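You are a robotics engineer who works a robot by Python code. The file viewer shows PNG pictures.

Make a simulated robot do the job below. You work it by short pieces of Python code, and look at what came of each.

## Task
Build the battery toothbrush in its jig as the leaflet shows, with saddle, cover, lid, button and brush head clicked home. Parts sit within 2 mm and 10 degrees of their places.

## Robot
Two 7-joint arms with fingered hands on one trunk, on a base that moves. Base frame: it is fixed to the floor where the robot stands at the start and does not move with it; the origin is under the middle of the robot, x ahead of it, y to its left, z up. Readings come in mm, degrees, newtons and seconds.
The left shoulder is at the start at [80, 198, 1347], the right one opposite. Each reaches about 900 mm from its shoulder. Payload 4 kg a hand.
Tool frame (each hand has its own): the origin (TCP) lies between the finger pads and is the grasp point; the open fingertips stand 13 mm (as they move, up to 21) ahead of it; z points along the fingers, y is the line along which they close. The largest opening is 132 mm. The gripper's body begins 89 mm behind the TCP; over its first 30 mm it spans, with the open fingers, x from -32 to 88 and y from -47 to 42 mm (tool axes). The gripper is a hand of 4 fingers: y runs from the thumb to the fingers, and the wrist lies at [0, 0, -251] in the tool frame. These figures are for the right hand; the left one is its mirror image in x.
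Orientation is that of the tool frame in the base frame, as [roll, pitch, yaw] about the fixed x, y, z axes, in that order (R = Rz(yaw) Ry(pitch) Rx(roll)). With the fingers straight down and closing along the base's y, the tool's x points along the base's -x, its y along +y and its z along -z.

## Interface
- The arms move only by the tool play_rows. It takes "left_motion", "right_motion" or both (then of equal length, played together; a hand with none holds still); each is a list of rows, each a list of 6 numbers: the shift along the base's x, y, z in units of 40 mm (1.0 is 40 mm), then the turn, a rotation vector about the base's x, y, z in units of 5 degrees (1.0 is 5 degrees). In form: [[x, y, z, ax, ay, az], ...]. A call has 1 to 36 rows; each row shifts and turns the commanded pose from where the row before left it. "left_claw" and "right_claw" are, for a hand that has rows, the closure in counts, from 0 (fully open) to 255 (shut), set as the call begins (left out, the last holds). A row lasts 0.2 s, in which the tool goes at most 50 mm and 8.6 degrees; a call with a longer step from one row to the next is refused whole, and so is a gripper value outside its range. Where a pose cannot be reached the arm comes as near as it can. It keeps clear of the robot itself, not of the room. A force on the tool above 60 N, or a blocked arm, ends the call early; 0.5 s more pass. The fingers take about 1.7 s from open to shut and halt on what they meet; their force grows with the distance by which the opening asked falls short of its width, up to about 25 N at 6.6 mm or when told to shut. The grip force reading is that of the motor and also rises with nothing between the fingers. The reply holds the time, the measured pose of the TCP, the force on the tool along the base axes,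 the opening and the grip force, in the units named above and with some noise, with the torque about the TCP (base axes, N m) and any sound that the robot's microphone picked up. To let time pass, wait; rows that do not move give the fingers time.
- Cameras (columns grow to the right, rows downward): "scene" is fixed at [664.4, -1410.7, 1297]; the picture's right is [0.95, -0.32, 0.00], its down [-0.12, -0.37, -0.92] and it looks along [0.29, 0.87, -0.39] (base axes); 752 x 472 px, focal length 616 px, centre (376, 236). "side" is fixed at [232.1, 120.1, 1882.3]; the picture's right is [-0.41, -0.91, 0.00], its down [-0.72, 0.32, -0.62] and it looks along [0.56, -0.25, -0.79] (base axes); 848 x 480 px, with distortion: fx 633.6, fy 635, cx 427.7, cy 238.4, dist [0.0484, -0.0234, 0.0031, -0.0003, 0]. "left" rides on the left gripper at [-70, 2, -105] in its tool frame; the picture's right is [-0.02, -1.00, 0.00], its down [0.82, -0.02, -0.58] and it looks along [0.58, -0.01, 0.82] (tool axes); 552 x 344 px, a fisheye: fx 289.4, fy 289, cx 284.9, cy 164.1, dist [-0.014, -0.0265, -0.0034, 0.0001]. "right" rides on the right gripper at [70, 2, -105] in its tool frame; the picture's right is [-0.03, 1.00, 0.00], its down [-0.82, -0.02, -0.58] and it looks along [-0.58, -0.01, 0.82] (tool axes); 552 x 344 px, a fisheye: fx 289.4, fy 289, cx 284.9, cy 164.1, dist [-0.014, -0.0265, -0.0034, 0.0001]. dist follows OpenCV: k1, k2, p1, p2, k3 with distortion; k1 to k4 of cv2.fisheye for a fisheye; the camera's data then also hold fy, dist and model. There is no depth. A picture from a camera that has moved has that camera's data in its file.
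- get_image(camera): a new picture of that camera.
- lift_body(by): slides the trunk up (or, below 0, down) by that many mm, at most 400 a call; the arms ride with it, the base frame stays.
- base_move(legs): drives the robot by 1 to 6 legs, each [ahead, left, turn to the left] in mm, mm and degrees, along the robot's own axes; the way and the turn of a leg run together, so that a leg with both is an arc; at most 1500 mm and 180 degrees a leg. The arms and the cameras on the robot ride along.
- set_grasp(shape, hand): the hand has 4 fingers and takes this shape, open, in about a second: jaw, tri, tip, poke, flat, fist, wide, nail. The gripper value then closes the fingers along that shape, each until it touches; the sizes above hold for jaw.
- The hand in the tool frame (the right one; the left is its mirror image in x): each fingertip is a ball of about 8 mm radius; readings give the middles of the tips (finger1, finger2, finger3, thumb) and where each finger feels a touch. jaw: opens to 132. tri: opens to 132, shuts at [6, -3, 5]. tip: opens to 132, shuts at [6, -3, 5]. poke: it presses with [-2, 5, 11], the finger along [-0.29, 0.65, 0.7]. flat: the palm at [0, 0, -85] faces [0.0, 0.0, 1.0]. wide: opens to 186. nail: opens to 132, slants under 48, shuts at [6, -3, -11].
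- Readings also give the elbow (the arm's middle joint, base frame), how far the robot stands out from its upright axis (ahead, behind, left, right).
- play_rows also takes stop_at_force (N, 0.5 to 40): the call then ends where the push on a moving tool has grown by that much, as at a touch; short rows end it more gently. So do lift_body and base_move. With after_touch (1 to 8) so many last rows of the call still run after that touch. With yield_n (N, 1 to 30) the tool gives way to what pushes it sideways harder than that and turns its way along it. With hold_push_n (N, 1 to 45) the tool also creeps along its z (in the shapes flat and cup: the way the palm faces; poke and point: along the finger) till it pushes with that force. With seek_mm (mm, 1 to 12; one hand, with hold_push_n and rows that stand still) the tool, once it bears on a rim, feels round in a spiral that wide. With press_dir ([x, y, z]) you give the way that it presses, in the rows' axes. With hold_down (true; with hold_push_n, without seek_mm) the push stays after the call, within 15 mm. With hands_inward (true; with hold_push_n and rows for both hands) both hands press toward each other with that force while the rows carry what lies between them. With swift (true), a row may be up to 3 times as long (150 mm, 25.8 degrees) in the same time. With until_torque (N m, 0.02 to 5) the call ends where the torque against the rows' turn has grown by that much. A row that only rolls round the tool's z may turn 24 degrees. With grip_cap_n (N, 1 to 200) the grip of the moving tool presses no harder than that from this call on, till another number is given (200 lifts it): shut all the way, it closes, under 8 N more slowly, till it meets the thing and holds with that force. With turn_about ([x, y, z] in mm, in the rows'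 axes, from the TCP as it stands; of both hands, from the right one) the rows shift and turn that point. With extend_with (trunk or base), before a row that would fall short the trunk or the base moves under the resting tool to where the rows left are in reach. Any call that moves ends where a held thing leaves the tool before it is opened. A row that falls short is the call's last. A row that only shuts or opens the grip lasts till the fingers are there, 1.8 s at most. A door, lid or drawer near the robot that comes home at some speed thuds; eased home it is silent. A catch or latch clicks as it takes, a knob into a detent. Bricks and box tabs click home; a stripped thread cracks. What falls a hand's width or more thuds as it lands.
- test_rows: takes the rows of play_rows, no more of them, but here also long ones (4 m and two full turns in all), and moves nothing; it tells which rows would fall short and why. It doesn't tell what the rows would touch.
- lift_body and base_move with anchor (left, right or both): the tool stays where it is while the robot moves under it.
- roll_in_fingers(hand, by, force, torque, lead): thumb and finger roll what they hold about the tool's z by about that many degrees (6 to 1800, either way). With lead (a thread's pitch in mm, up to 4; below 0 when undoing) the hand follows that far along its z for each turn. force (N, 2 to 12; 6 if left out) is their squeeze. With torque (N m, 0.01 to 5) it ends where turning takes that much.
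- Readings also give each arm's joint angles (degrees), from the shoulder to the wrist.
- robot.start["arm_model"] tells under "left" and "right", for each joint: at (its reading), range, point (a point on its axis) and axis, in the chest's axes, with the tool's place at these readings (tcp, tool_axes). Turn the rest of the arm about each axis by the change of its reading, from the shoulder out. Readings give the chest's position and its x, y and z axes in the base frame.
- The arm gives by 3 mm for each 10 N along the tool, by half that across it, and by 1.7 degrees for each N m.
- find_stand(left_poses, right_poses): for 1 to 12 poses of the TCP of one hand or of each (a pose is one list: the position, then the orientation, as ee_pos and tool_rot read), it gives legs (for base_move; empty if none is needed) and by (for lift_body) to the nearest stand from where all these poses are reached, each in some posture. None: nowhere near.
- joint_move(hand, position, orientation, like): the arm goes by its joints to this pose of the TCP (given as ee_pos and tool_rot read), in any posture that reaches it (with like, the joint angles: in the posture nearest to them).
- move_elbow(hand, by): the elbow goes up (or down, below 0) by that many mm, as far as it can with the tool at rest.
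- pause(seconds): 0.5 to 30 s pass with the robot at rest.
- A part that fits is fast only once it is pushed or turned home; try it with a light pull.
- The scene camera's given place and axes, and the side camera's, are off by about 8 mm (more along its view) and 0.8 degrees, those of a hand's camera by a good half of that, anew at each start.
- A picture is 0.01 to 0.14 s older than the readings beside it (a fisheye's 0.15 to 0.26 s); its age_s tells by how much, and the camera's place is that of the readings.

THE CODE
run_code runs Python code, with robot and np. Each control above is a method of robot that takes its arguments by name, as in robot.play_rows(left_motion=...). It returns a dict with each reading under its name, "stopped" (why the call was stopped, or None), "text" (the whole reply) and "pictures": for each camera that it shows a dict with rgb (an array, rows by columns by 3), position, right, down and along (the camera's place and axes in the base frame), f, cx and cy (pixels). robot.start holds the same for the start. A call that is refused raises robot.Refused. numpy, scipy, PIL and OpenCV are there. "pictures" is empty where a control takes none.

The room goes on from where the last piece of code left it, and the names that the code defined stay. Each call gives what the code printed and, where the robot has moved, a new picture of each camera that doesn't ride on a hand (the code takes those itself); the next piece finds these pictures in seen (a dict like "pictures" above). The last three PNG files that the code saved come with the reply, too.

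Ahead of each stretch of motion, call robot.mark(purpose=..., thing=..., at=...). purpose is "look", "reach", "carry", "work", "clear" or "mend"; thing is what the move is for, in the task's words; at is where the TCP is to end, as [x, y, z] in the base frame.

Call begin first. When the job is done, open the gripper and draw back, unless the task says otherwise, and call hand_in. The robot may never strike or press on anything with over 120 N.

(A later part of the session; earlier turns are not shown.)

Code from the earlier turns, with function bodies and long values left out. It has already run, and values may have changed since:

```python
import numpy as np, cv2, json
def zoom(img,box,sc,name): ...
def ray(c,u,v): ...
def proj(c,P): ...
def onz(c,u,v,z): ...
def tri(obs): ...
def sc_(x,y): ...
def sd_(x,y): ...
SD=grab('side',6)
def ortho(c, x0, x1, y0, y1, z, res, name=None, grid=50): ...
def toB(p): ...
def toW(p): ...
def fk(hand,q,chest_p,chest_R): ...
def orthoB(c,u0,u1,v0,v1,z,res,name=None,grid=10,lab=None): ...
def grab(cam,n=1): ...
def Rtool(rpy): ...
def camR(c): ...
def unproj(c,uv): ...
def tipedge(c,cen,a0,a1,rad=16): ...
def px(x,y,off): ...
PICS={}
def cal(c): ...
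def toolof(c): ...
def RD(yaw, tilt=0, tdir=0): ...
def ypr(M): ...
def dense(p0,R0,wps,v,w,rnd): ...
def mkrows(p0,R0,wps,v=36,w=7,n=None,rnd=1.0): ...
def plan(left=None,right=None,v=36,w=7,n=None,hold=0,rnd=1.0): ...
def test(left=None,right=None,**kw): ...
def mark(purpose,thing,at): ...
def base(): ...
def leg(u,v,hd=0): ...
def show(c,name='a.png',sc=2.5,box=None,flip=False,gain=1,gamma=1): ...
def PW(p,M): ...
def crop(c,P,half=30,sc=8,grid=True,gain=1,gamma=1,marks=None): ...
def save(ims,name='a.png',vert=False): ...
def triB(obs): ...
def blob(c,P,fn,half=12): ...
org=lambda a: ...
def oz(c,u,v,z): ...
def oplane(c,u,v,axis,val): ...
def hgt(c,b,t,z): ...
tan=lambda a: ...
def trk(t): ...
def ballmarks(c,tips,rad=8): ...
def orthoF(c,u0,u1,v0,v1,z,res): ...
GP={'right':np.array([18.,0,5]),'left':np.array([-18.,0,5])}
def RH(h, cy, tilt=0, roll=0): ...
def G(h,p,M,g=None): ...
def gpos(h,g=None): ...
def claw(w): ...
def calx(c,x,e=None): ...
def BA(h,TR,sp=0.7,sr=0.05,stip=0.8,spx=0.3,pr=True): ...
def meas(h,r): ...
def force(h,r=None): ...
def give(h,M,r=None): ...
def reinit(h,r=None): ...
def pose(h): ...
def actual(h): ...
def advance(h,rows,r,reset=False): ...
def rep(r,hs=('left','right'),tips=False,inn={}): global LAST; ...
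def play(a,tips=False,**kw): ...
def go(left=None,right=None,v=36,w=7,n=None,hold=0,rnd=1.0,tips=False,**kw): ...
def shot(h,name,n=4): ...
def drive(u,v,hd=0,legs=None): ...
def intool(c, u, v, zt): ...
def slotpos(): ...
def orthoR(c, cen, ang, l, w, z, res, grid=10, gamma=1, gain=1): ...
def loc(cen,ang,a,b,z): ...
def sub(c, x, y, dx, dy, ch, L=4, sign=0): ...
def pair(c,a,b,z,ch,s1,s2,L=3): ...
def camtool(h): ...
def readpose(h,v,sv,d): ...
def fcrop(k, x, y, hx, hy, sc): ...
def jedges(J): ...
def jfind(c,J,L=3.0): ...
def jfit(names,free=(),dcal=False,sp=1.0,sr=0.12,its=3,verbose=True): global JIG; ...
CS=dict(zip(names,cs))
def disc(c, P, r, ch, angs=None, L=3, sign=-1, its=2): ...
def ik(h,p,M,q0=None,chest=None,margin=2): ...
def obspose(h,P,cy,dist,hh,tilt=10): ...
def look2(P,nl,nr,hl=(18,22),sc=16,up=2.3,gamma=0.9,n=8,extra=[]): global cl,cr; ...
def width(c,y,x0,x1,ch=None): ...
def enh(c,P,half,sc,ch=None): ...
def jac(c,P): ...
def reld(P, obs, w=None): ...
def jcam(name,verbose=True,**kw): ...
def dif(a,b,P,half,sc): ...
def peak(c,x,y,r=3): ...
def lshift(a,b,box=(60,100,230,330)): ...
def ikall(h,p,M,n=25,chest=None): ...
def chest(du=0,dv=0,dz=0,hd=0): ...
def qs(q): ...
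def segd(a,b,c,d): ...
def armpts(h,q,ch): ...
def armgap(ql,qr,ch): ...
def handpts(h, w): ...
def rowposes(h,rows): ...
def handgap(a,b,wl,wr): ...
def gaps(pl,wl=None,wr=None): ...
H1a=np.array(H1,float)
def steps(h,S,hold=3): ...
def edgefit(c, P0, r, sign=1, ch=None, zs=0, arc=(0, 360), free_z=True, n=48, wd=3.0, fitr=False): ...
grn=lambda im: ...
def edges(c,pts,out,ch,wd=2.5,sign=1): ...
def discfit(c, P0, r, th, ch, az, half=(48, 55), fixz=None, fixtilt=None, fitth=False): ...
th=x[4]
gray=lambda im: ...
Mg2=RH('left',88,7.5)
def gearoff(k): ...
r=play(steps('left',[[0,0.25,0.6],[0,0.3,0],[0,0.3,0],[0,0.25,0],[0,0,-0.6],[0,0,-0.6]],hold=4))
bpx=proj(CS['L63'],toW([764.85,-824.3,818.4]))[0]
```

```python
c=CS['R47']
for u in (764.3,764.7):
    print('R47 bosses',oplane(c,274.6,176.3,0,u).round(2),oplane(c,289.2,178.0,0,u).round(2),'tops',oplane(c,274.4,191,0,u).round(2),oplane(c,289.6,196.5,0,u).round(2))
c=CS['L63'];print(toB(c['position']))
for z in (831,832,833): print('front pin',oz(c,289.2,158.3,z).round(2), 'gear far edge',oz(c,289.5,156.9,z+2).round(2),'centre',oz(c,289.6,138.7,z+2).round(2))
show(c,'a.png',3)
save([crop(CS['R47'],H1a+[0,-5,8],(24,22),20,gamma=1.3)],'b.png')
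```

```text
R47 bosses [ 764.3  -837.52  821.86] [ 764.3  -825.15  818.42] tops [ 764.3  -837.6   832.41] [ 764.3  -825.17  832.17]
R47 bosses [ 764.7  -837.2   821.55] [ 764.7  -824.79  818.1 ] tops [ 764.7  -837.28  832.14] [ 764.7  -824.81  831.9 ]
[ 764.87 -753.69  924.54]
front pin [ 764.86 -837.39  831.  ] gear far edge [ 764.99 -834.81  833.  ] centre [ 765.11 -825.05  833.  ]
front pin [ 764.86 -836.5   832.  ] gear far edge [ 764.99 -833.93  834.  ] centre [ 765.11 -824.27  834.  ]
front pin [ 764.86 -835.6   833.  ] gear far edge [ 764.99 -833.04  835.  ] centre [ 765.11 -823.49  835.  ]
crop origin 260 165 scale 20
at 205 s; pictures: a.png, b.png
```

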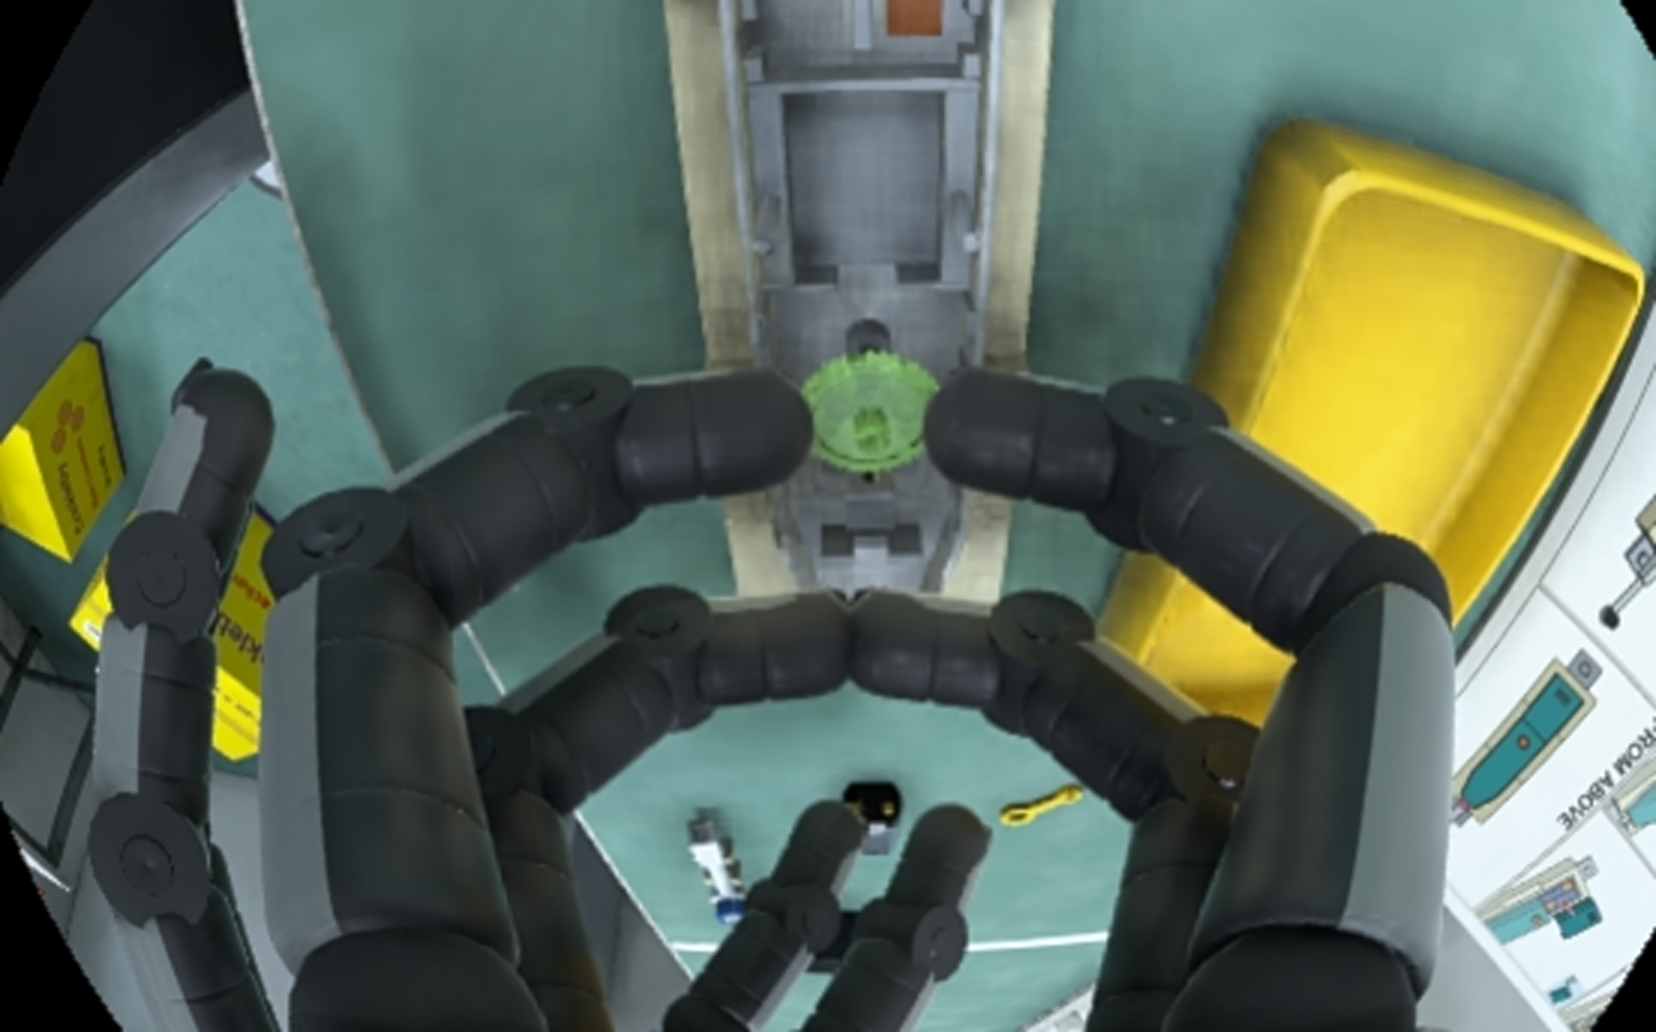

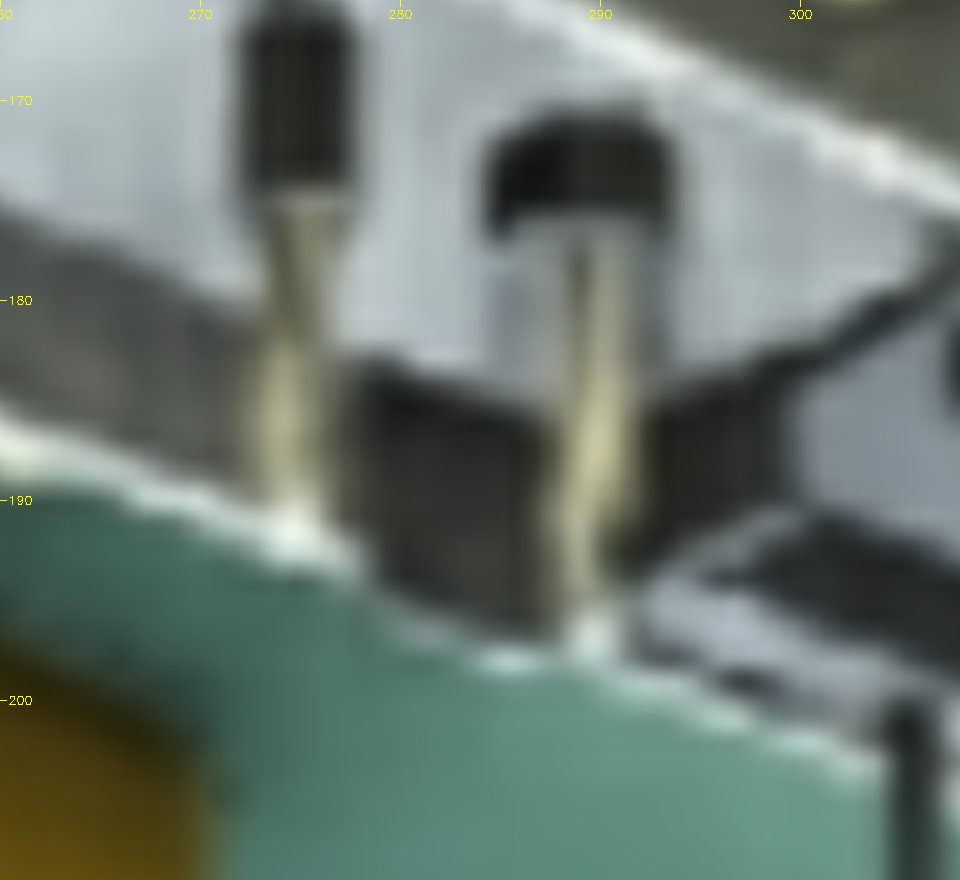

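```python
r=play(steps('left',[[0,0,1.5],[0,0,1.4],[-0.2,0.5,0],[0,0,-1],[0,0,-1],[0,0,-0.8]],hold=4));print(r['left_mean force'])
look2(H1a+[0,0,6],'L64','R52',hl=(34,36),sc=10,up=7.6)
bpx=proj(CS['L64'],toW([764.85,-824.0,818.4]))[0];gearoff('L64')
```

```text
t 207.3 stopped None []
  left G [ 764.52 -822.82  832.45] ypr [-92.   -0.3  -7.5] inn [-0.4, -0.6, -0.1] F [-0.   0.5  7.2] T [ 0.14 -0.03 -0.01] w 6.4 g 8.4 q [-37  -7  32  78 144 123  -7] touch [[-16.9, 7.8, -2.4], None, None, [-17.1, -11.4, -2.2]]
[-0.1, 0.45, 7.15]
L64 n 13 rms 0.17 dp [-0.57 -1.05  0.77] dr [-0.02  0.01 -0.02]
R52 n 51 rms 0.2 dp [-0.22 -0.44 -0.44] dr [ 0.2   0.05 -0.02]
crop origin 256 94 scale 10
crop origin 256 159 scale 10
gear top [ 765.02 -823.12  833.94] tilt 1.7 boss [ 765.53 -823.85  814.5 ] off [-0.51  0.74] 0.22 0.1
gear top [ 764.41 -824.21  834.74] tilt 1.6 boss [ 764.92 -825.44  814.5 ] off [-0.51  1.23] 0.22 0.1
at 207 s; pictures: scene, side, a.png
```

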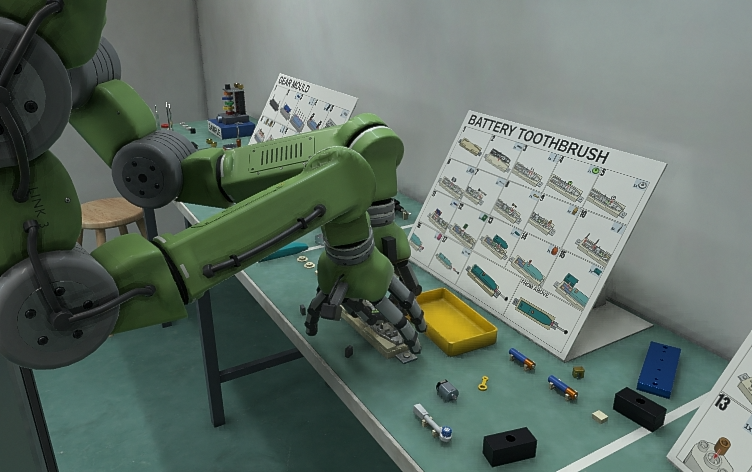

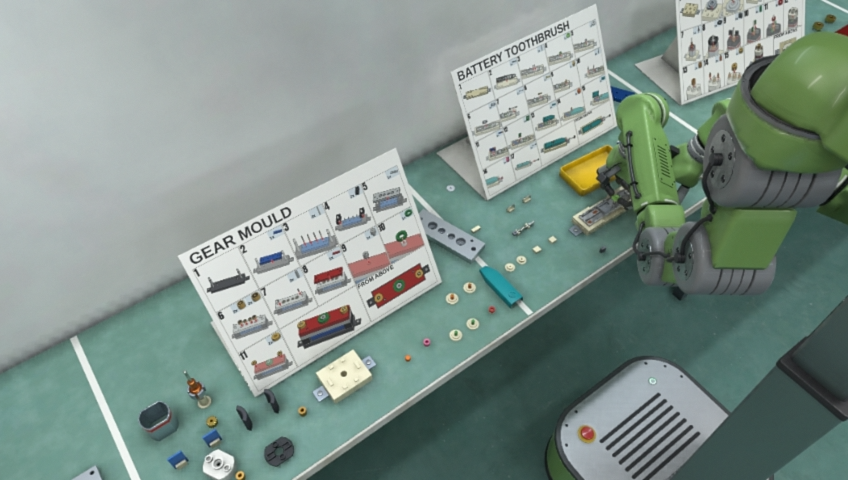

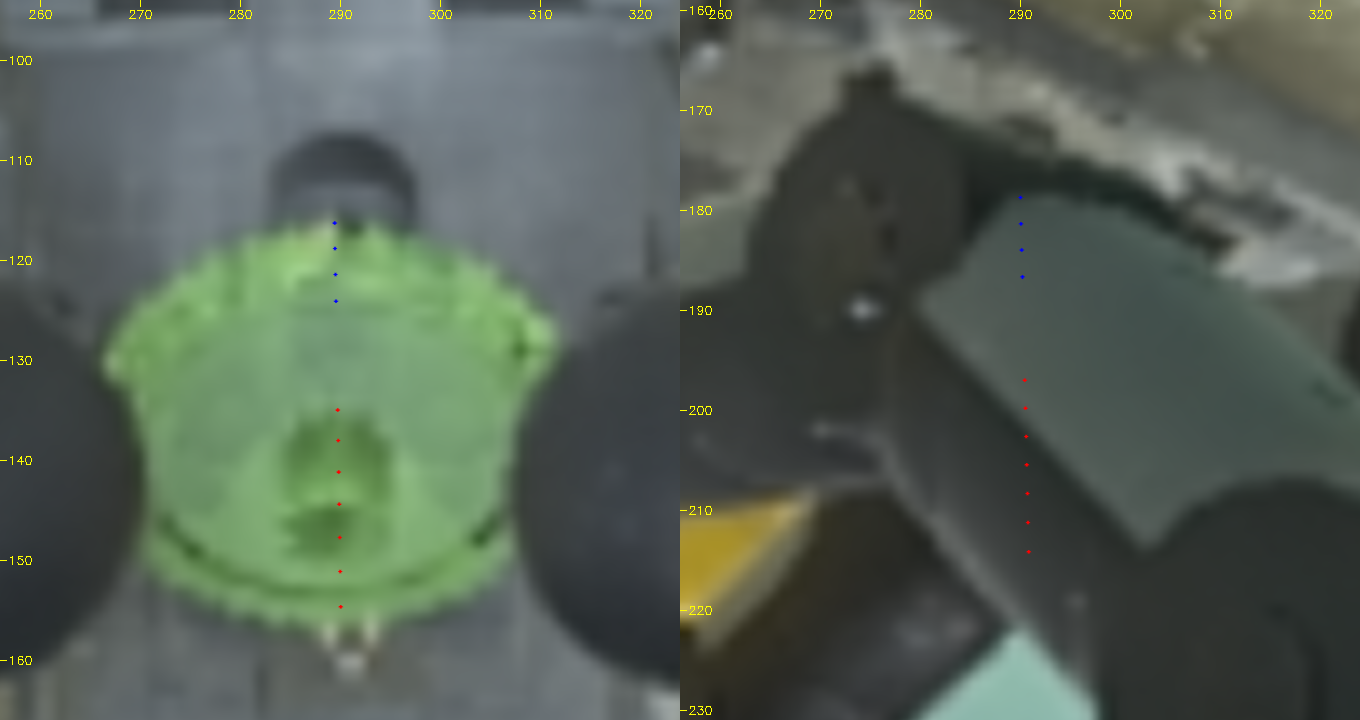

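```python
mark('work','green gear',pose('left')[0]+[0,0,-6])
r=play({'left_motion':[[0.]*6]*3},hold_push_n=4,seek_mm=2,press_dir=[0,0,-1]);print(r['text'][-600:])
reinit('left',r)
look2(H1a+[0,0,6],'L65','R53',hl=(34,36),sc=10,up=7.6)
```

```text
t 212.5 stopped stopped in row 3 (left hand): it sank and bears again, or is held from two sides; the commanded pose is now the measured one ['the left tool went since the first touch: [-0.9, 0.6, -6.1]', 'stopped in row 3 (left hand): it sank and bears again, or is held from two sides; the commanded pose is now the measured one']
  left G [ 762.79 -821.94  826.28] ypr [-92.1  -0.5  -9. ] inn ([-1.9, 1.0, -4.2], 'reset') F [0.5 0.1 2.1] T [-0.   -0.02  0.02] w 5.8 g 8.3 q [-36  -8  31  79 146 121  -6] touch [[-16.3, 7.8, -3.1], None, None, [-17.0, -11.9, -2.2]]
ngles: [-10.0, -43.4, 34.5, 111.6, 159.4, 102.0, 27.4]
right_elbow: [546.4, -894.3, 1052.3]
left joints allow a turn about the tool's z of: [170.0, -180.0]
the left tool went since the first touch: [-0.9, 0.6, -6.1]
trunk travel left (down, up): [-757.0, 83.0]
robot x, y, heading: [524.3, -676.7, 12.2]
stands out: [459.0, 275.0, 292.0, 280.0]
chest position: [525.5, -680.1, 1346.6]
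chest axes: [[0.9772, 0.2122, -0.0012], [-0.2122, 0.9772, 0.0006], [0.0013, -0.0004, 1.0]]
stopped in row 3 (left hand): it sank and bears again, or is held from two sides; the commanded pose is now the measured one
L65 n 12 rms 0.24 dp [-0.07 -0.    0.66] dr [-0.02  0.   -0.04]
R53 n 54 rms 0.21 dp [ 0.01 -0.3  -0.5 ] dr [ 0.15  0.08 -0.05]
crop origin 259 107 scale 10
crop origin 257 159 scale 10
at 213 s; pictures: scene, side, a.png
```

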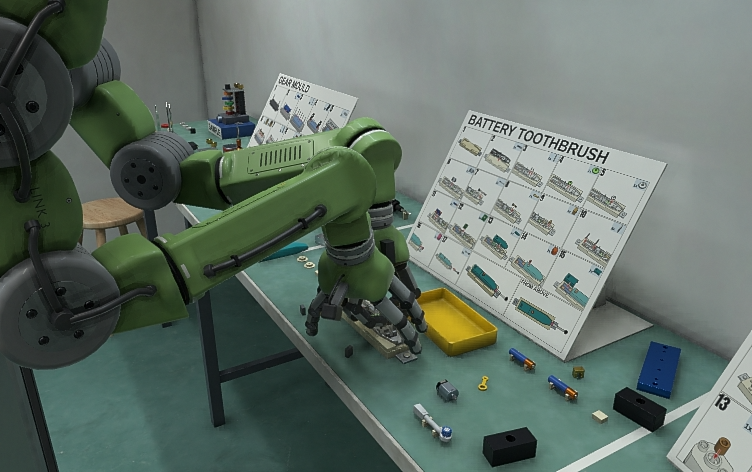

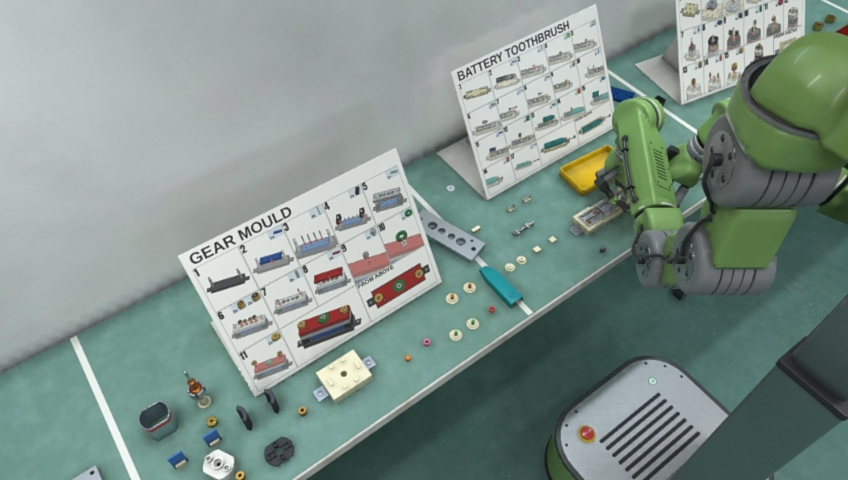

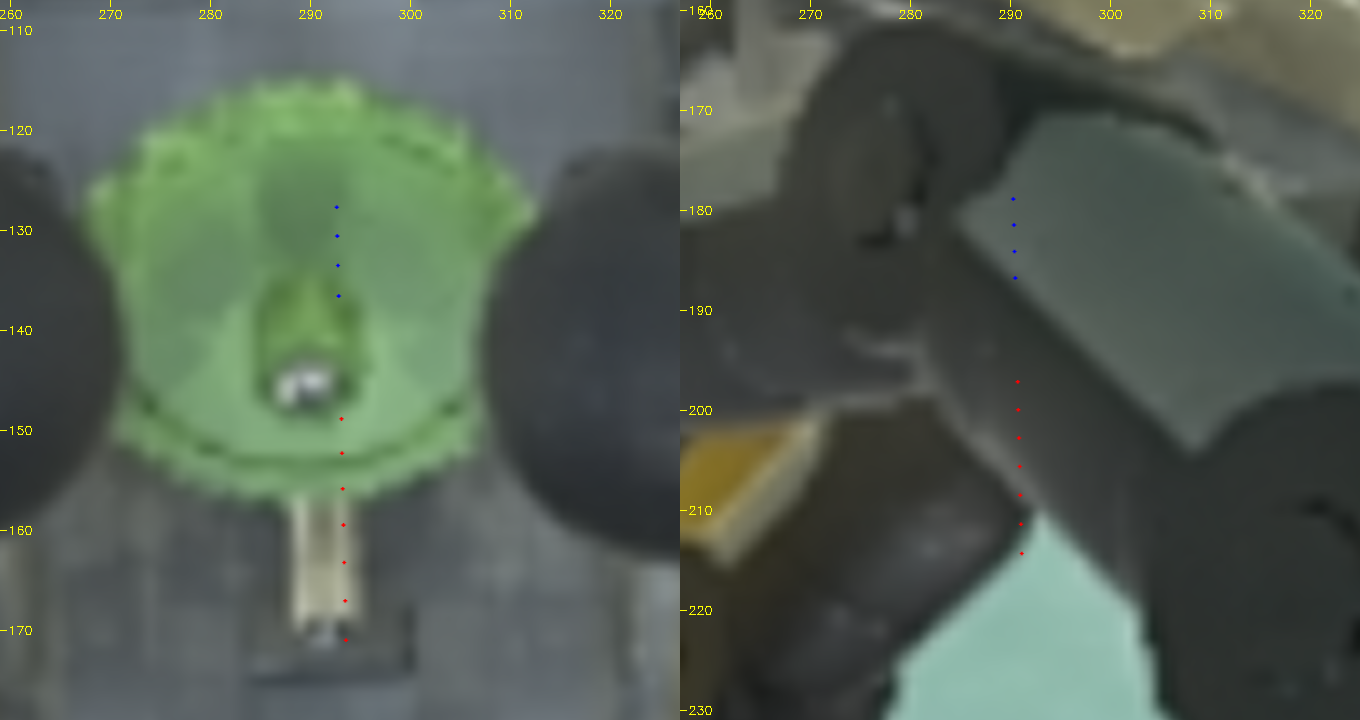

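```python
WG=np.array([1025,-565,802.])
sd=grab('side',8)
for k in PICS:
    c=PICS[k]
    if c.get('cam') in ('left','right'):
        try:
            cc=cal(c);q=proj(cc,toW(WG))[0];dd=np.linalg.norm(toB(cc['position'])-WG)
            if 20<q[0]<532 and 20<q[1]<324 and dd<330 and (toW(WG)-cc['position'])@cc['along']>0: print(k,q.round(),round(dd),toB(cc['position']).round())
        except Exception as e: pass
save([crop(SD,WG,(70,50),7)],'a.png')
for cy,t in ((90,6),(110,8),(130,8),(150,8),(180,8)):
    M=RH('left',cy,t);p,_=G('left',WG,M)
    for du,dz in ((0,0),(0,-60),(50,0)):
        q,e=ik('left',p,M,None,chest(du,0,dz));print(cy,t,du,dz,qs(q),round(e,1))
```

```text
LF1 [429. 120.] 273 [ 842. -697.  955.]
Traceback (most recent call last):
  File "code138", line 10, in <module>
    save([crop(SD,WG,(70,50),7)],'a.png')
          ~~~~^^^^^^^^^^^^^^^^^
  File "code13", line 9, in crop
    im=cv2.remap(c['rgbf'],X.astype(np.float32),Y.astype(np.float32),cv2.INTER_CUBIC)
                 ~^^^^^^^^
KeyError: 'rgbf'
at 213 s; pictures: none, as the robot has not moved
```

```python
save([crop(sd,WG,(70,50),7),crop(cal(PICS['LF1']),WG,(70,50),7)],'a.png',vert=True)
for cy,t in ((90,6),(110,8),(130,8),(150,8),(180,8)):
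    M=RH('left',cy,t);p,_=G('left',WG,M)
    for du,dz in ((0,0),(0,-60),(50,0)):
        q,e=ik('left',p,M,None,chest(du,0,dz));print(cy,t,du,dz,qs(q),round(e,1))
c=cal(PICS['LF1']);print(oz(c,1267/3,143/3,801), oz(c,1288/3,460/3,860))
```

```text
crop origin 381 136 scale 7
crop origin 359 70 scale 7
90 6 0 0    2   56   -6   24  161   88  -29 0.0
90 6 0 -60    2   42   10   37  151  109  -37 0.0
90 6 50 0    2   28   14   45  152  106  -36 0.0
110 8 0 0    2   50   -2   29  162   89  -11 0.0
110 8 0 -60    2   40   11   40  153  107  -17 0.0
110 8 50 0    3   27   14   48  155  104  -16 0.0
130 8 0 0    2   47    1   32  161   88   10 0.0
130 8 0 -60    2   38   11   42  153  106    4 0.0
130 8 50 0    2   26   14   50  155  102    5 0.0
150 8 0 0    2   45    2   34  159   87   32 0.0
150 8 0 -60    2   37   11   44  152  104   25 0.0
150 8 50 0    2   25   14   51  153  100   27 0.0
180 8 0 0    1   44    2   36  155   87   64 0.0
180 8 0 -60    1   37   10   46  148  103   57 0.0
180 8 50 0    1   25   13   53  150   99   58 0.0
[ 947.99 -603.34  801.  ] [ 990.57 -598.61  860.  ]
at 213 s; pictures: a.png
```

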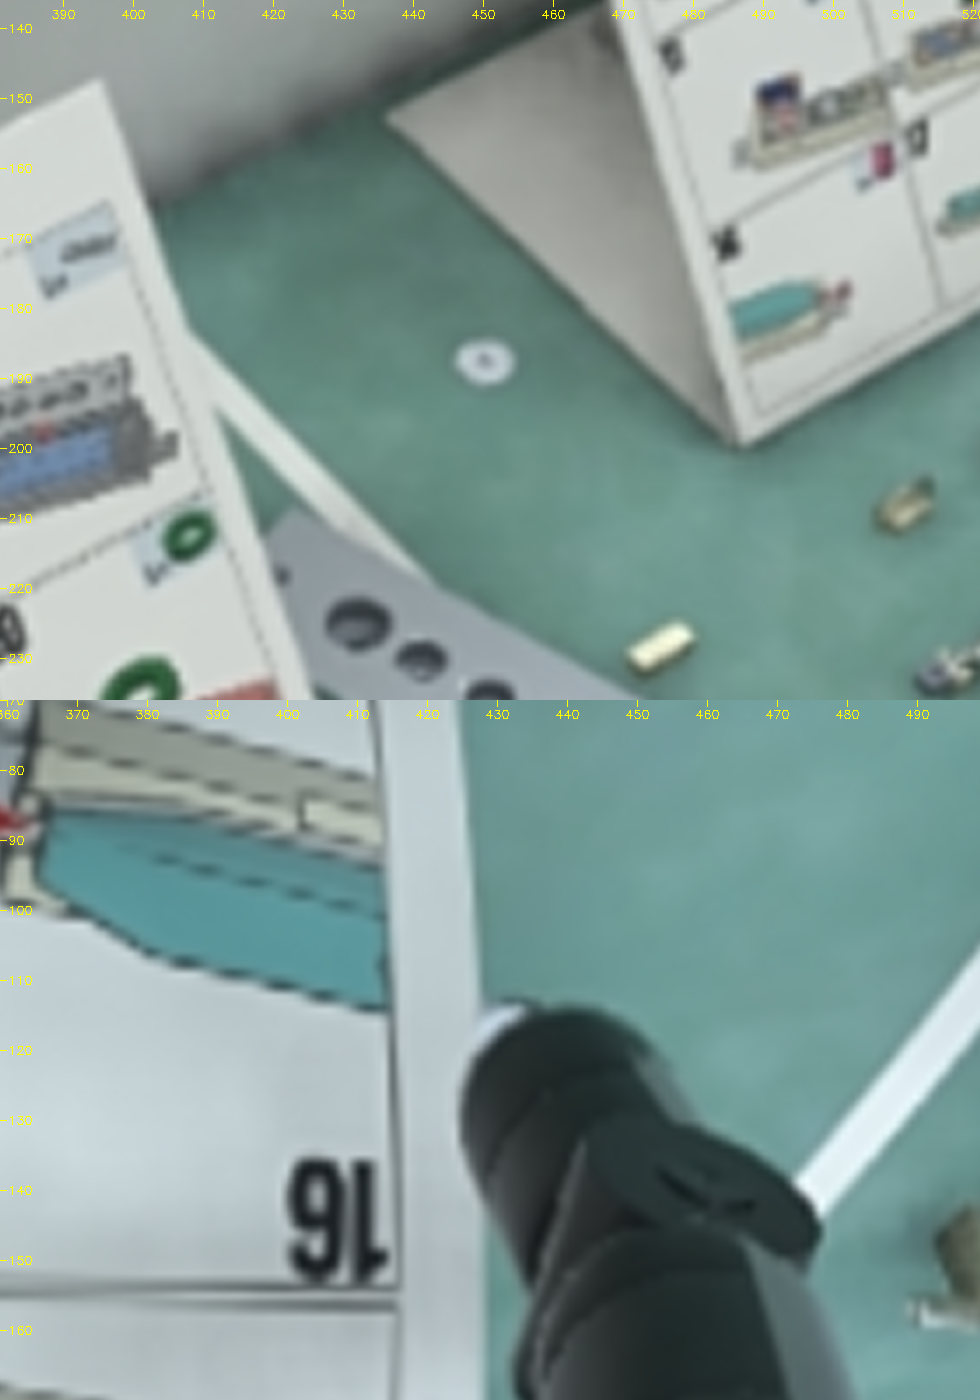

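```python
print(triB([(sd,450.3,187.6),(cal(PICS['LF1']),432,116)]),oz(sd,450.3,187.6,802),oz(sd,487,199.5,800),oz(sd,436,152.5,801))
def leafgap(h,p,M,w):
    A=handpts(h,w);P=p+A[:,:3]@M.T;out=[]
    for (u0,u1,z1,va,vb) in ((946,1096,1061,-1029,-603),(830,980,1060,-390,31)):
        d=np.array([u1-u0,0,z1-800.]);Ln=np.linalg.norm(d);d/=Ln
        s=np.clip((P-[u0,0,800])@d,0,Ln);Q=np.array([u0,0,800.])+s[:,None]*d;Q[:,1]=np.clip(P[:,1],va,vb)
        out.append((np.linalg.norm(P-Q,axis=1)-A[:,3]).min())
    return round(min(out))
Mw=RH('left',72,15);GPw=np.array([-18.5,-0.7,-2.6])
p,M=pose('left')
L=[(p+[0,0,7],M),(p+[2,6,32],M),G('left',[800,-640,880],RH('left',80,12),GPw),G('left',[930,-540,870],Mw,GPw),G('left',[1020,-545,850],Mw,GPw),G('left',[1025,-560,824],Mw,GPw)]
pl=plan(L,v=34,hold=4);pl['left_motion']=[[0.]*6]*1+pl['left_motion']
tx=robot.test_rows(**pl)['text'];print(tx[:200],gaps(pl,32),[leafgap('left',p,M,32) for p,M in rowposes('left',pl['left_motion'])],leafgap('left',*G('left',[1025,-565,800],Mw,GPw),32))
```

```text
(array([1022.91, -562.41,  799.39]), [0.34, 0.34]) [1021.45 -561.09  802.  ] [ 944.35 -607.24  800.  ] [1133.79 -603.86  801.  ]
left hand would fall short: row 18 (row 18: joint 5 at its end (1 is at the shoulder); short by 10.0 mm and 0.0 degrees; the last pose is in reach with the trunk moved by -50.0 mm; with extend_with th [5, 8, 16, 22, 44, 71, 101, 132, 163, 194, 226, 258, 289, 313, 334, 350, 350, 349, 349, 349, 349, 349] [131, 134, 141, 141, 137, 133, 130, 123, 108, 86, 63, 46, 28, 10, 12, 21, 16, 15, 15, 15, 15, 15] 15
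at 213 s; pictures: scene, side
```

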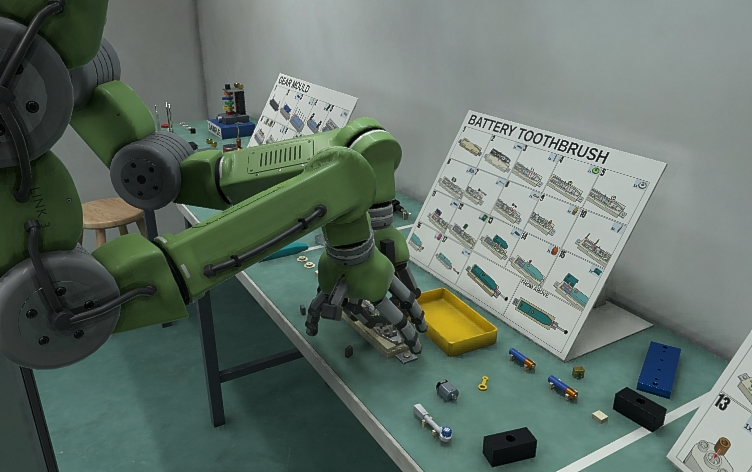

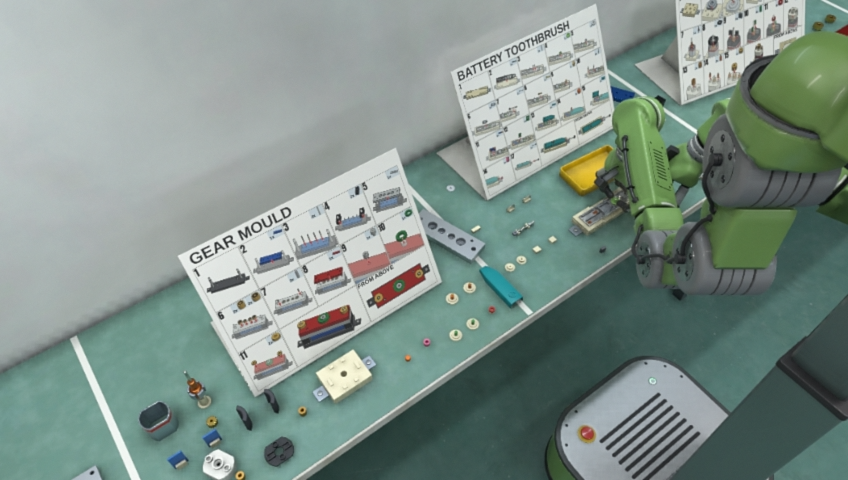

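```python
WG=np.array([1023,-562.5,800.])
p,M=pose('left')
L=[(p+[0,0,7],M),(p+[2,6,32],M),G('left',[800,-640,885],RH('left',80,12),GPw),G('left',[930,-535,900],Mw,GPw),G('left',[1023,-550,905],Mw,GPw)]
pl=plan(L,v=34,hold=2);pl['left_motion']=[[0.]*6]*1+pl['left_motion']
tx=robot.test_rows(**pl)['text'];print(tx[:200],gaps(pl,32),[leafgap('left',p,M,32) for p,M in rowposes('left',pl['left_motion'])])
print([leafgap('left',*G('left',[1023,-550,z],Mw,GPw),32) for z in (905,880,850,825)])
for dz in (-80,):
    ch=chest(0,0,dz)
    q,e=ik('left',*G('left',WG,Mw,GPw),None,ch);print(qs(q),e)
    qr,e=ik('right',*pose('right'),None,ch);print(qs(qr),e,armpts('right',qr,ch)[2:].round().tolist())
    q,e=ik('left',*G('left',[764.6,-837,828],Mg2,GPw),None,ch);print(qs(q),e,armgap(q,qr,ch),armpts('left',q,ch)[2:].round().tolist())
```

```text
every row is in reach
left fingertips at the last pose, as now bent (base frame): [[1102.0, -323.0, 913.0], [1105.0, -357.0, 924.0], [1117.0, -359.0, 924.0], [1131.0, -325.0, 913.0]] [5, 8, 16, 23, 46, 74, 104, 136, 169, 202, 235, 269, 300, 323, 344, 360, 365, 365, 365] [131, 134, 141, 141, 138, 134, 131, 125, 111, 91, 71, 57, 41, 21, 6, 8, 12, 12, 12]
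[12, 20, 19, 23]
   5   49    8   32  155  115  -62 0.0008689878324590404
 -10  -48   48  116  150  120   21 0.00015977640740251354 [[330.0, -994.0, 1154.0], [365.0, -988.0, 986.0], [467.0, -969.0, 996.0], [650.0, -934.0, 1086.0], [669.0, -917.0, 1021.0], [717.0, -873.0, 851.0]]
 -38   -9   46   76  133  140  -15 0.0001707078441225021 128.62520314519188 [[430.0, -560.0, 1101.0], [533.0, -641.0, 989.0], [615.0, -705.0, 995.0], [764.0, -823.0, 1077.0], [764.0, -832.0, 1008.0], [763.0, -856.0, 828.0]]
at 213 s; pictures: scene, side
```

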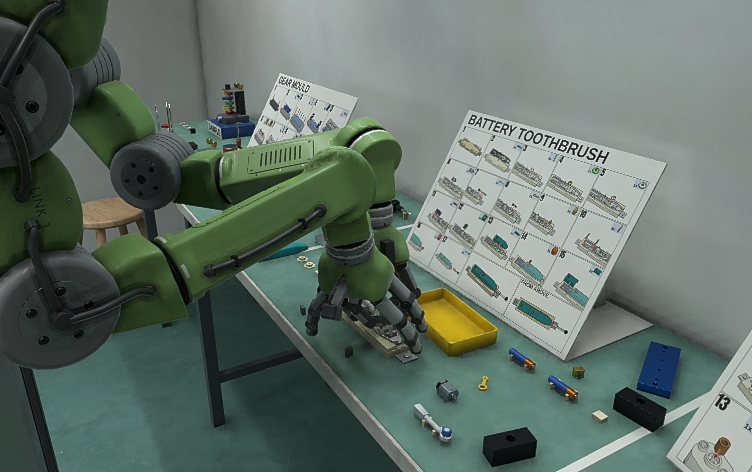

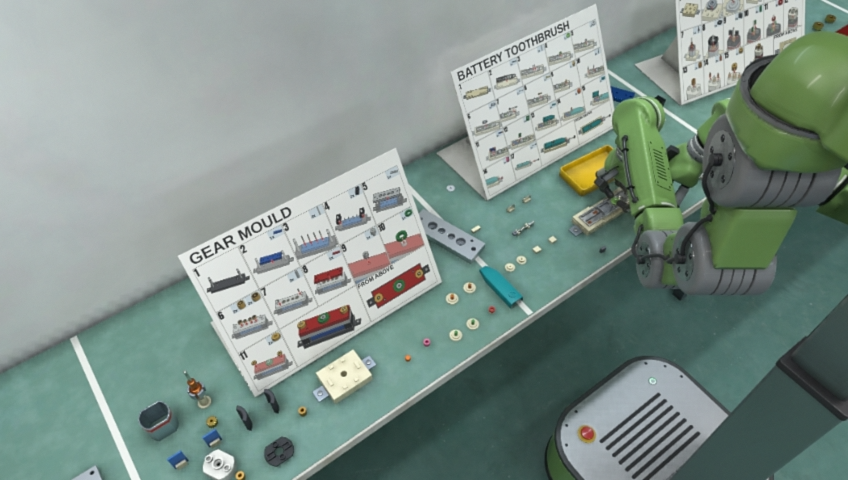

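```python
L=[(p+[0,0,7],M),(p+[2,6,32],M),G('left',[800,-640,885],RH('left',80,12),GPw),G('left',[925,-522,900],Mw,GPw),G('left',[1023,-536,905],Mw,GPw)]
pl=plan(L,v=34,hold=1);pl['left_motion']=[[0.]*6]*1+pl['left_motion']
tx=robot.test_rows(**pl)['text'];lg=[leafgap('left',p_,M_,32) for p_,M_ in rowposes('left',pl['left_motion'])];print(tx[:60],lg)
if tx.startswith('every') and min(lg)>12:
    GP['left']=GPw
    mark('reach','white gear',L[-1][0]);r=play(pl,left_claw=claw(30))
    shot('right','R54',10);cr=jcam('R54')
    mark('reach','white gear',L[-1][0]+[0,0,-75])
    r=robot.lift_body(by=-75,anchor='right');r=robot.pause(seconds=0.6)
    rep(r);[reinit(h,r) for h in ('left','right')];print(gpos('left'),gpos('right'))
    cl=shot('left','L66',8)
    save([crop(cr,H1a+[0,-5,5],(36,26),10),crop(cl,WG,(36,26),10)],'a.png');show(cl,'b.png',2)
```

```text
every row is in reach
left fingertips at the last pose, as n [131, 134, 141, 141, 138, 135, 132, 127, 117, 101, 82, 69, 59, 45, 30, 19, 21, 23, 23]
t 218.3 stopped None []
  left G [1021.98 -537.47  904.18] ypr [-108.    -4.5  -14.6] inn [-1.1, -1.7, -0.8] F [ 0.5  0.4 -0.1] T [ 0.02 -0.    0.01] w 29.9 g 0.1 q [  8  45  16  30 152 121 -67] touch None
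R54 n 63 rms 0.18 dp [ 0.33  0.23 -0.13] dr [ 0.09  0.17 -0.06]
t 220.7 stopped None []
  left G [1021.98 -537.47  904.18] ypr [-108.    -4.5  -14.6] inn None F [-0.2 -0.2  0.1] T [-0.02  0.   -0.02] w 29.9 g 0.1 q [  8  46  13  33 152 121 -67] touch None
  right G [ 701.87 -887.36  855.1 ] ypr [-138.1   15.5   14. ] inn None F [ 0.1 -0.2 -0.1] T [-0.03  0.04  0.  ] w 132.0 g 0.0 q [-10 -45  42 119 150 120  21] touch None
[1021.52 -537.55  829.94] [ 701.27 -887.22  855.9 ]
crop origin 248 157 scale 10
crop origin 266 98 scale 10
at 221 s; pictures: scene, side, a.png, b.png
```

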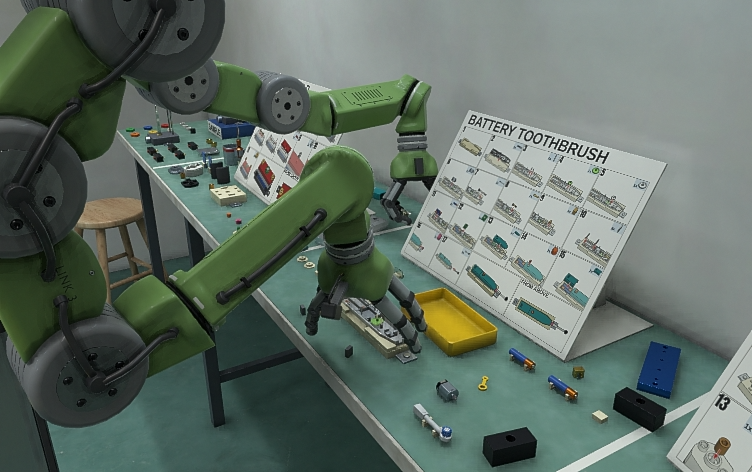

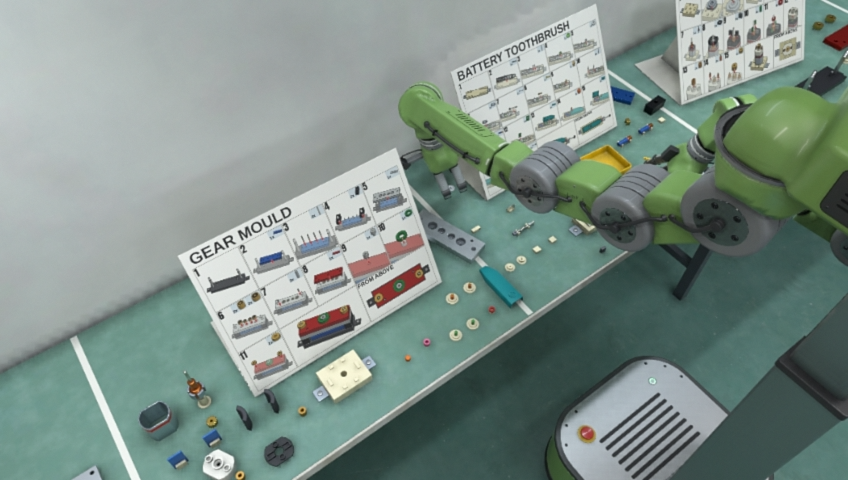

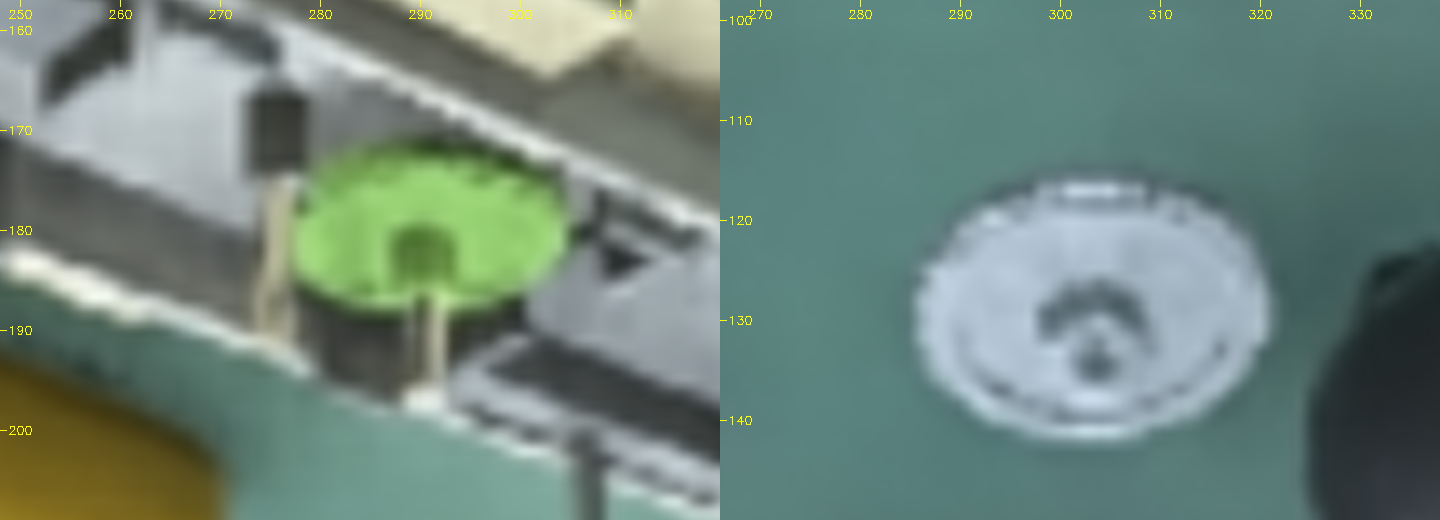

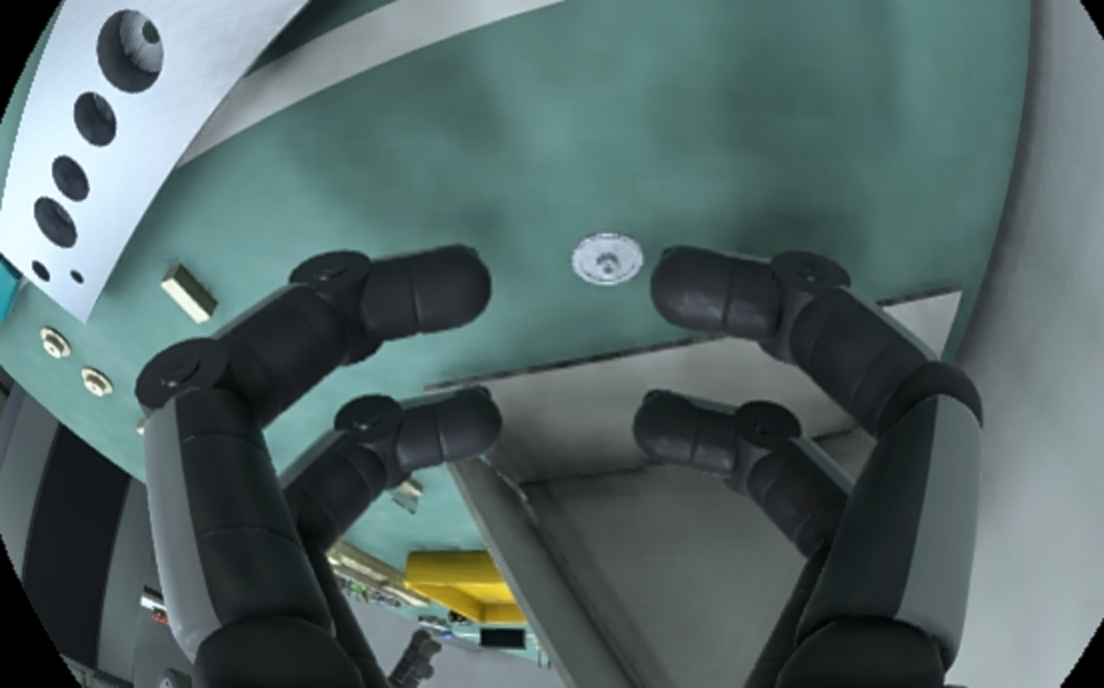

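```python
red=lambda im: im[...,0]
az=252
P0=oz(cl,303.3,129.3,801.8);P,rr,e=edgefit(cl,P0,10.2,ch=red,arc=(az-100,az+100),free_z=False,fitr=True);print(P,rr,e)
print(discfit(cl,P,rr,1.8,red,az,fixz=801.8,fixtilt=0,fitth=True))
print('bore',oz(cl,303.6,134,805),'hub',oz(cl,303.5,134,805), 'foot edge',oz(cl,213,193,802),oz(cl,350,170,802),oz(cl,480,145,802))
print('leaflet edge',[oplane(cl,x/2,y/2,1,-605).round() for x,y in ((487,460),(560,590),(610,680))])
for t in (8,10,12):
    print(t,[(cy,leafgap('left',*G('left',P*[1,1,0]+[0,0,800],RH('left',cy,t),[-20,-0.7,-2.6]),30),round(ik('left',*G('left',P*[1,1,0]+[0,0,800],RH('left',cy,t)))[1])) for cy in (30,40,50,60,70,80)])
```

```text
[1023.07 -564.85  801.8 ] 9.334152213271796 0.17868752422789425
(array([1023.11, -564.89, 2217.1 ,   -0.  ,    0.23]), np.float64(0.3391320175418525))
bore [1023.13 -564.86  805.  ] hub [1023.08 -564.84  805.  ] foot edge [ 947.35 -605.6   802.  ] [1042.84 -606.77  802.  ] [1134.51 -607.46  802.  ]
leaflet edge [array([ 974., -605.,  834.]), array([ 998., -605.,  876.]), array([1011., -605.,  902.])]
8 [(30, -13, 0), (40, -11, 0), (50, -7, 0), (60, -3, 0), (70, -3, 0), (80, -3, 0)]
10 [(30, -10, 0), (40, -7, 0), (50, -3, 0), (60, 1, 0), (70, 1, 0), (80, 2, 0)]
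12 [(30, -6, 0), (40, -3, 0), (50, 1, 0), (60, 5, 0), (70, 6, 0), (80, 6, 0)]
at 221 s; pictures: none, as the robot has not moved
```

```python
Mw=RH('left',70,12);GPw=np.array([-19.8,-0.9,-2.3]);GP['left']=GPw
WG=np.array([1023.1,-564.85,800.6])
L=[G('left',WG+[0,3,13],Mw),G('left',WG+[0,0,4.5],Mw)]
pl=plan(L,v=14,hold=3);tx=robot.test_rows(**pl)['text'];lg=[leafgap('left',p_,M_,26) for p_,M_ in rowposes('left',pl['left_motion'])];print(tx[:60],lg)
if tx.startswith('every'):
    mark('reach','white gear',G('left',WG,Mw)[0]);r=play(pl,left_claw=claw(24))
    cl=shot('left','L67',8)
    P,rr,e=edgefit(cl,[1023.1,-564.85,801.8],9.35,ch=red,arc=(az-100,az+100),free_z=False,fitr=True);print(P,rr,e)
    save([crop(cl,WG,(40,28),12,marks=[([P],(255,0,0))])],'a.png')
```

```text
every row is in reach
left fingertips at the last pose, as n [31, 23, 13, 8, 7, 7, 7, 7]
t 222.4 stopped None []
  left G [1022.61 -564.8   805.43] ypr [-110.1   -4.1  -11.1] inn [-1.0, 0.1, 0.5] F [0.  0.1 0. ] T [-0.01 -0.01  0.  ] w 22.8 g 0.0 q [  4  45  11  34 152 116 -62] touch None
[1024.06 -564.65  801.8 ] 9.40039102846983 0.2008995104073734
crop origin 247 93 scale 12
at 222 s; pictures: scene, side, a.png
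```

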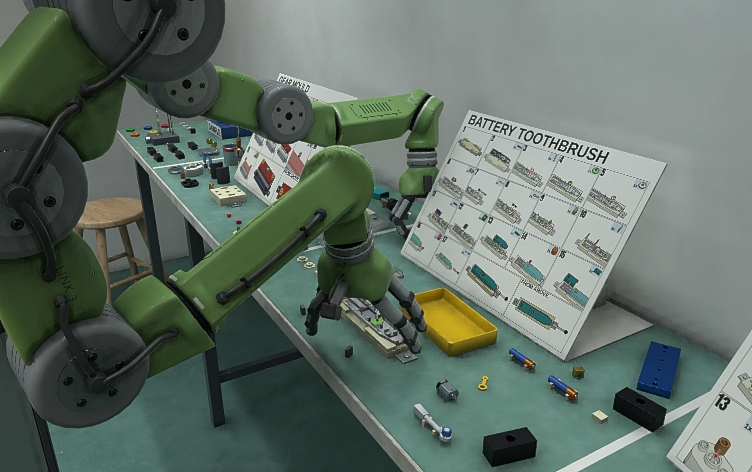

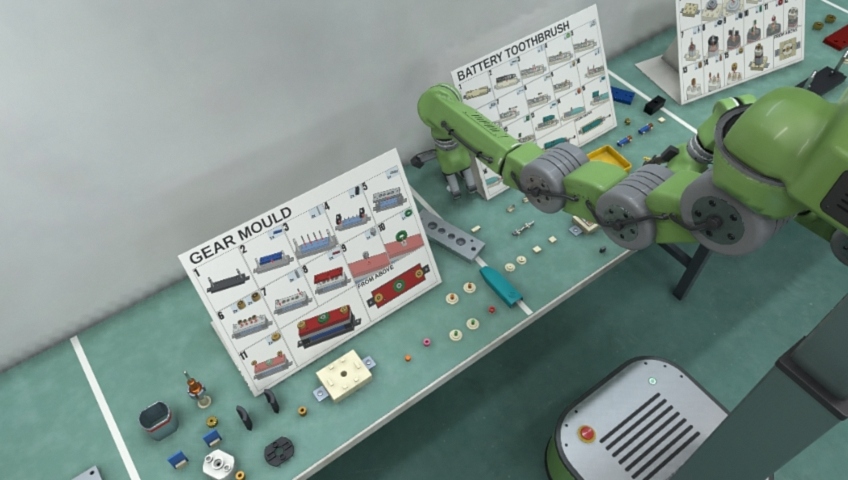

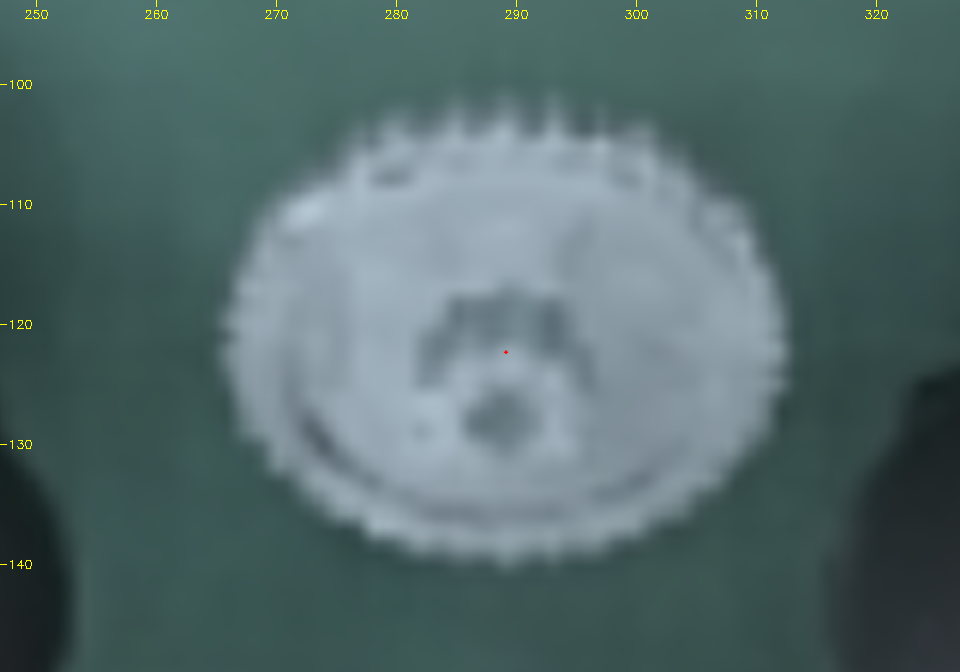

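```python
S=[[1.3,0.15,-1.5],[0,0,-1.5],[0,0,-1.2],[0,0,-1],[0,0,-1],[0,0,-1]]
r=play(steps('left',S,hold=2),stop_at_force=3)
cl=shot('left','L68',6)
P,rr,e=edgefit(cl,[1024,-564.7,801.8],9.4,ch=red,arc=(az-100,az+100),free_z=True);print(P,rr,e,cl['tool'][1].T@(P-cl['tool'][0]))
save([crop(cl,WG,(40,28),12,marks=[([P],(255,0,0))])],'a.png')
```

```text
t 224.3 stopped stopped in row 7 (left hand): the force on the tool changed by as much as was asked; the commanded pose now lies on the row's line, as far along as the tool got ["stopped in row 7 (left hand): the force on the tool changed by as much as was asked; the commanded pose now lies on the row's line, as far along as the tool got"]
  left G [1025.08 -563.74  799.4 ] ypr [-110.1   -4.1  -10.9] inn ([1.2, 0.9, 1.1], 'reset') F [-0.2 -0.6  0. ] T [0.02 0.01 0.01] w 24.0 g 0.1 q [  4  47   9  32 153 114 -62] touch None
[1023.97 -564.11  801.13] 9.4 0.19576385699241747 [-18.74   0.02  -3.84]
crop origin 242 106 scale 12
at 224 s; pictures: scene, side, a.png
```

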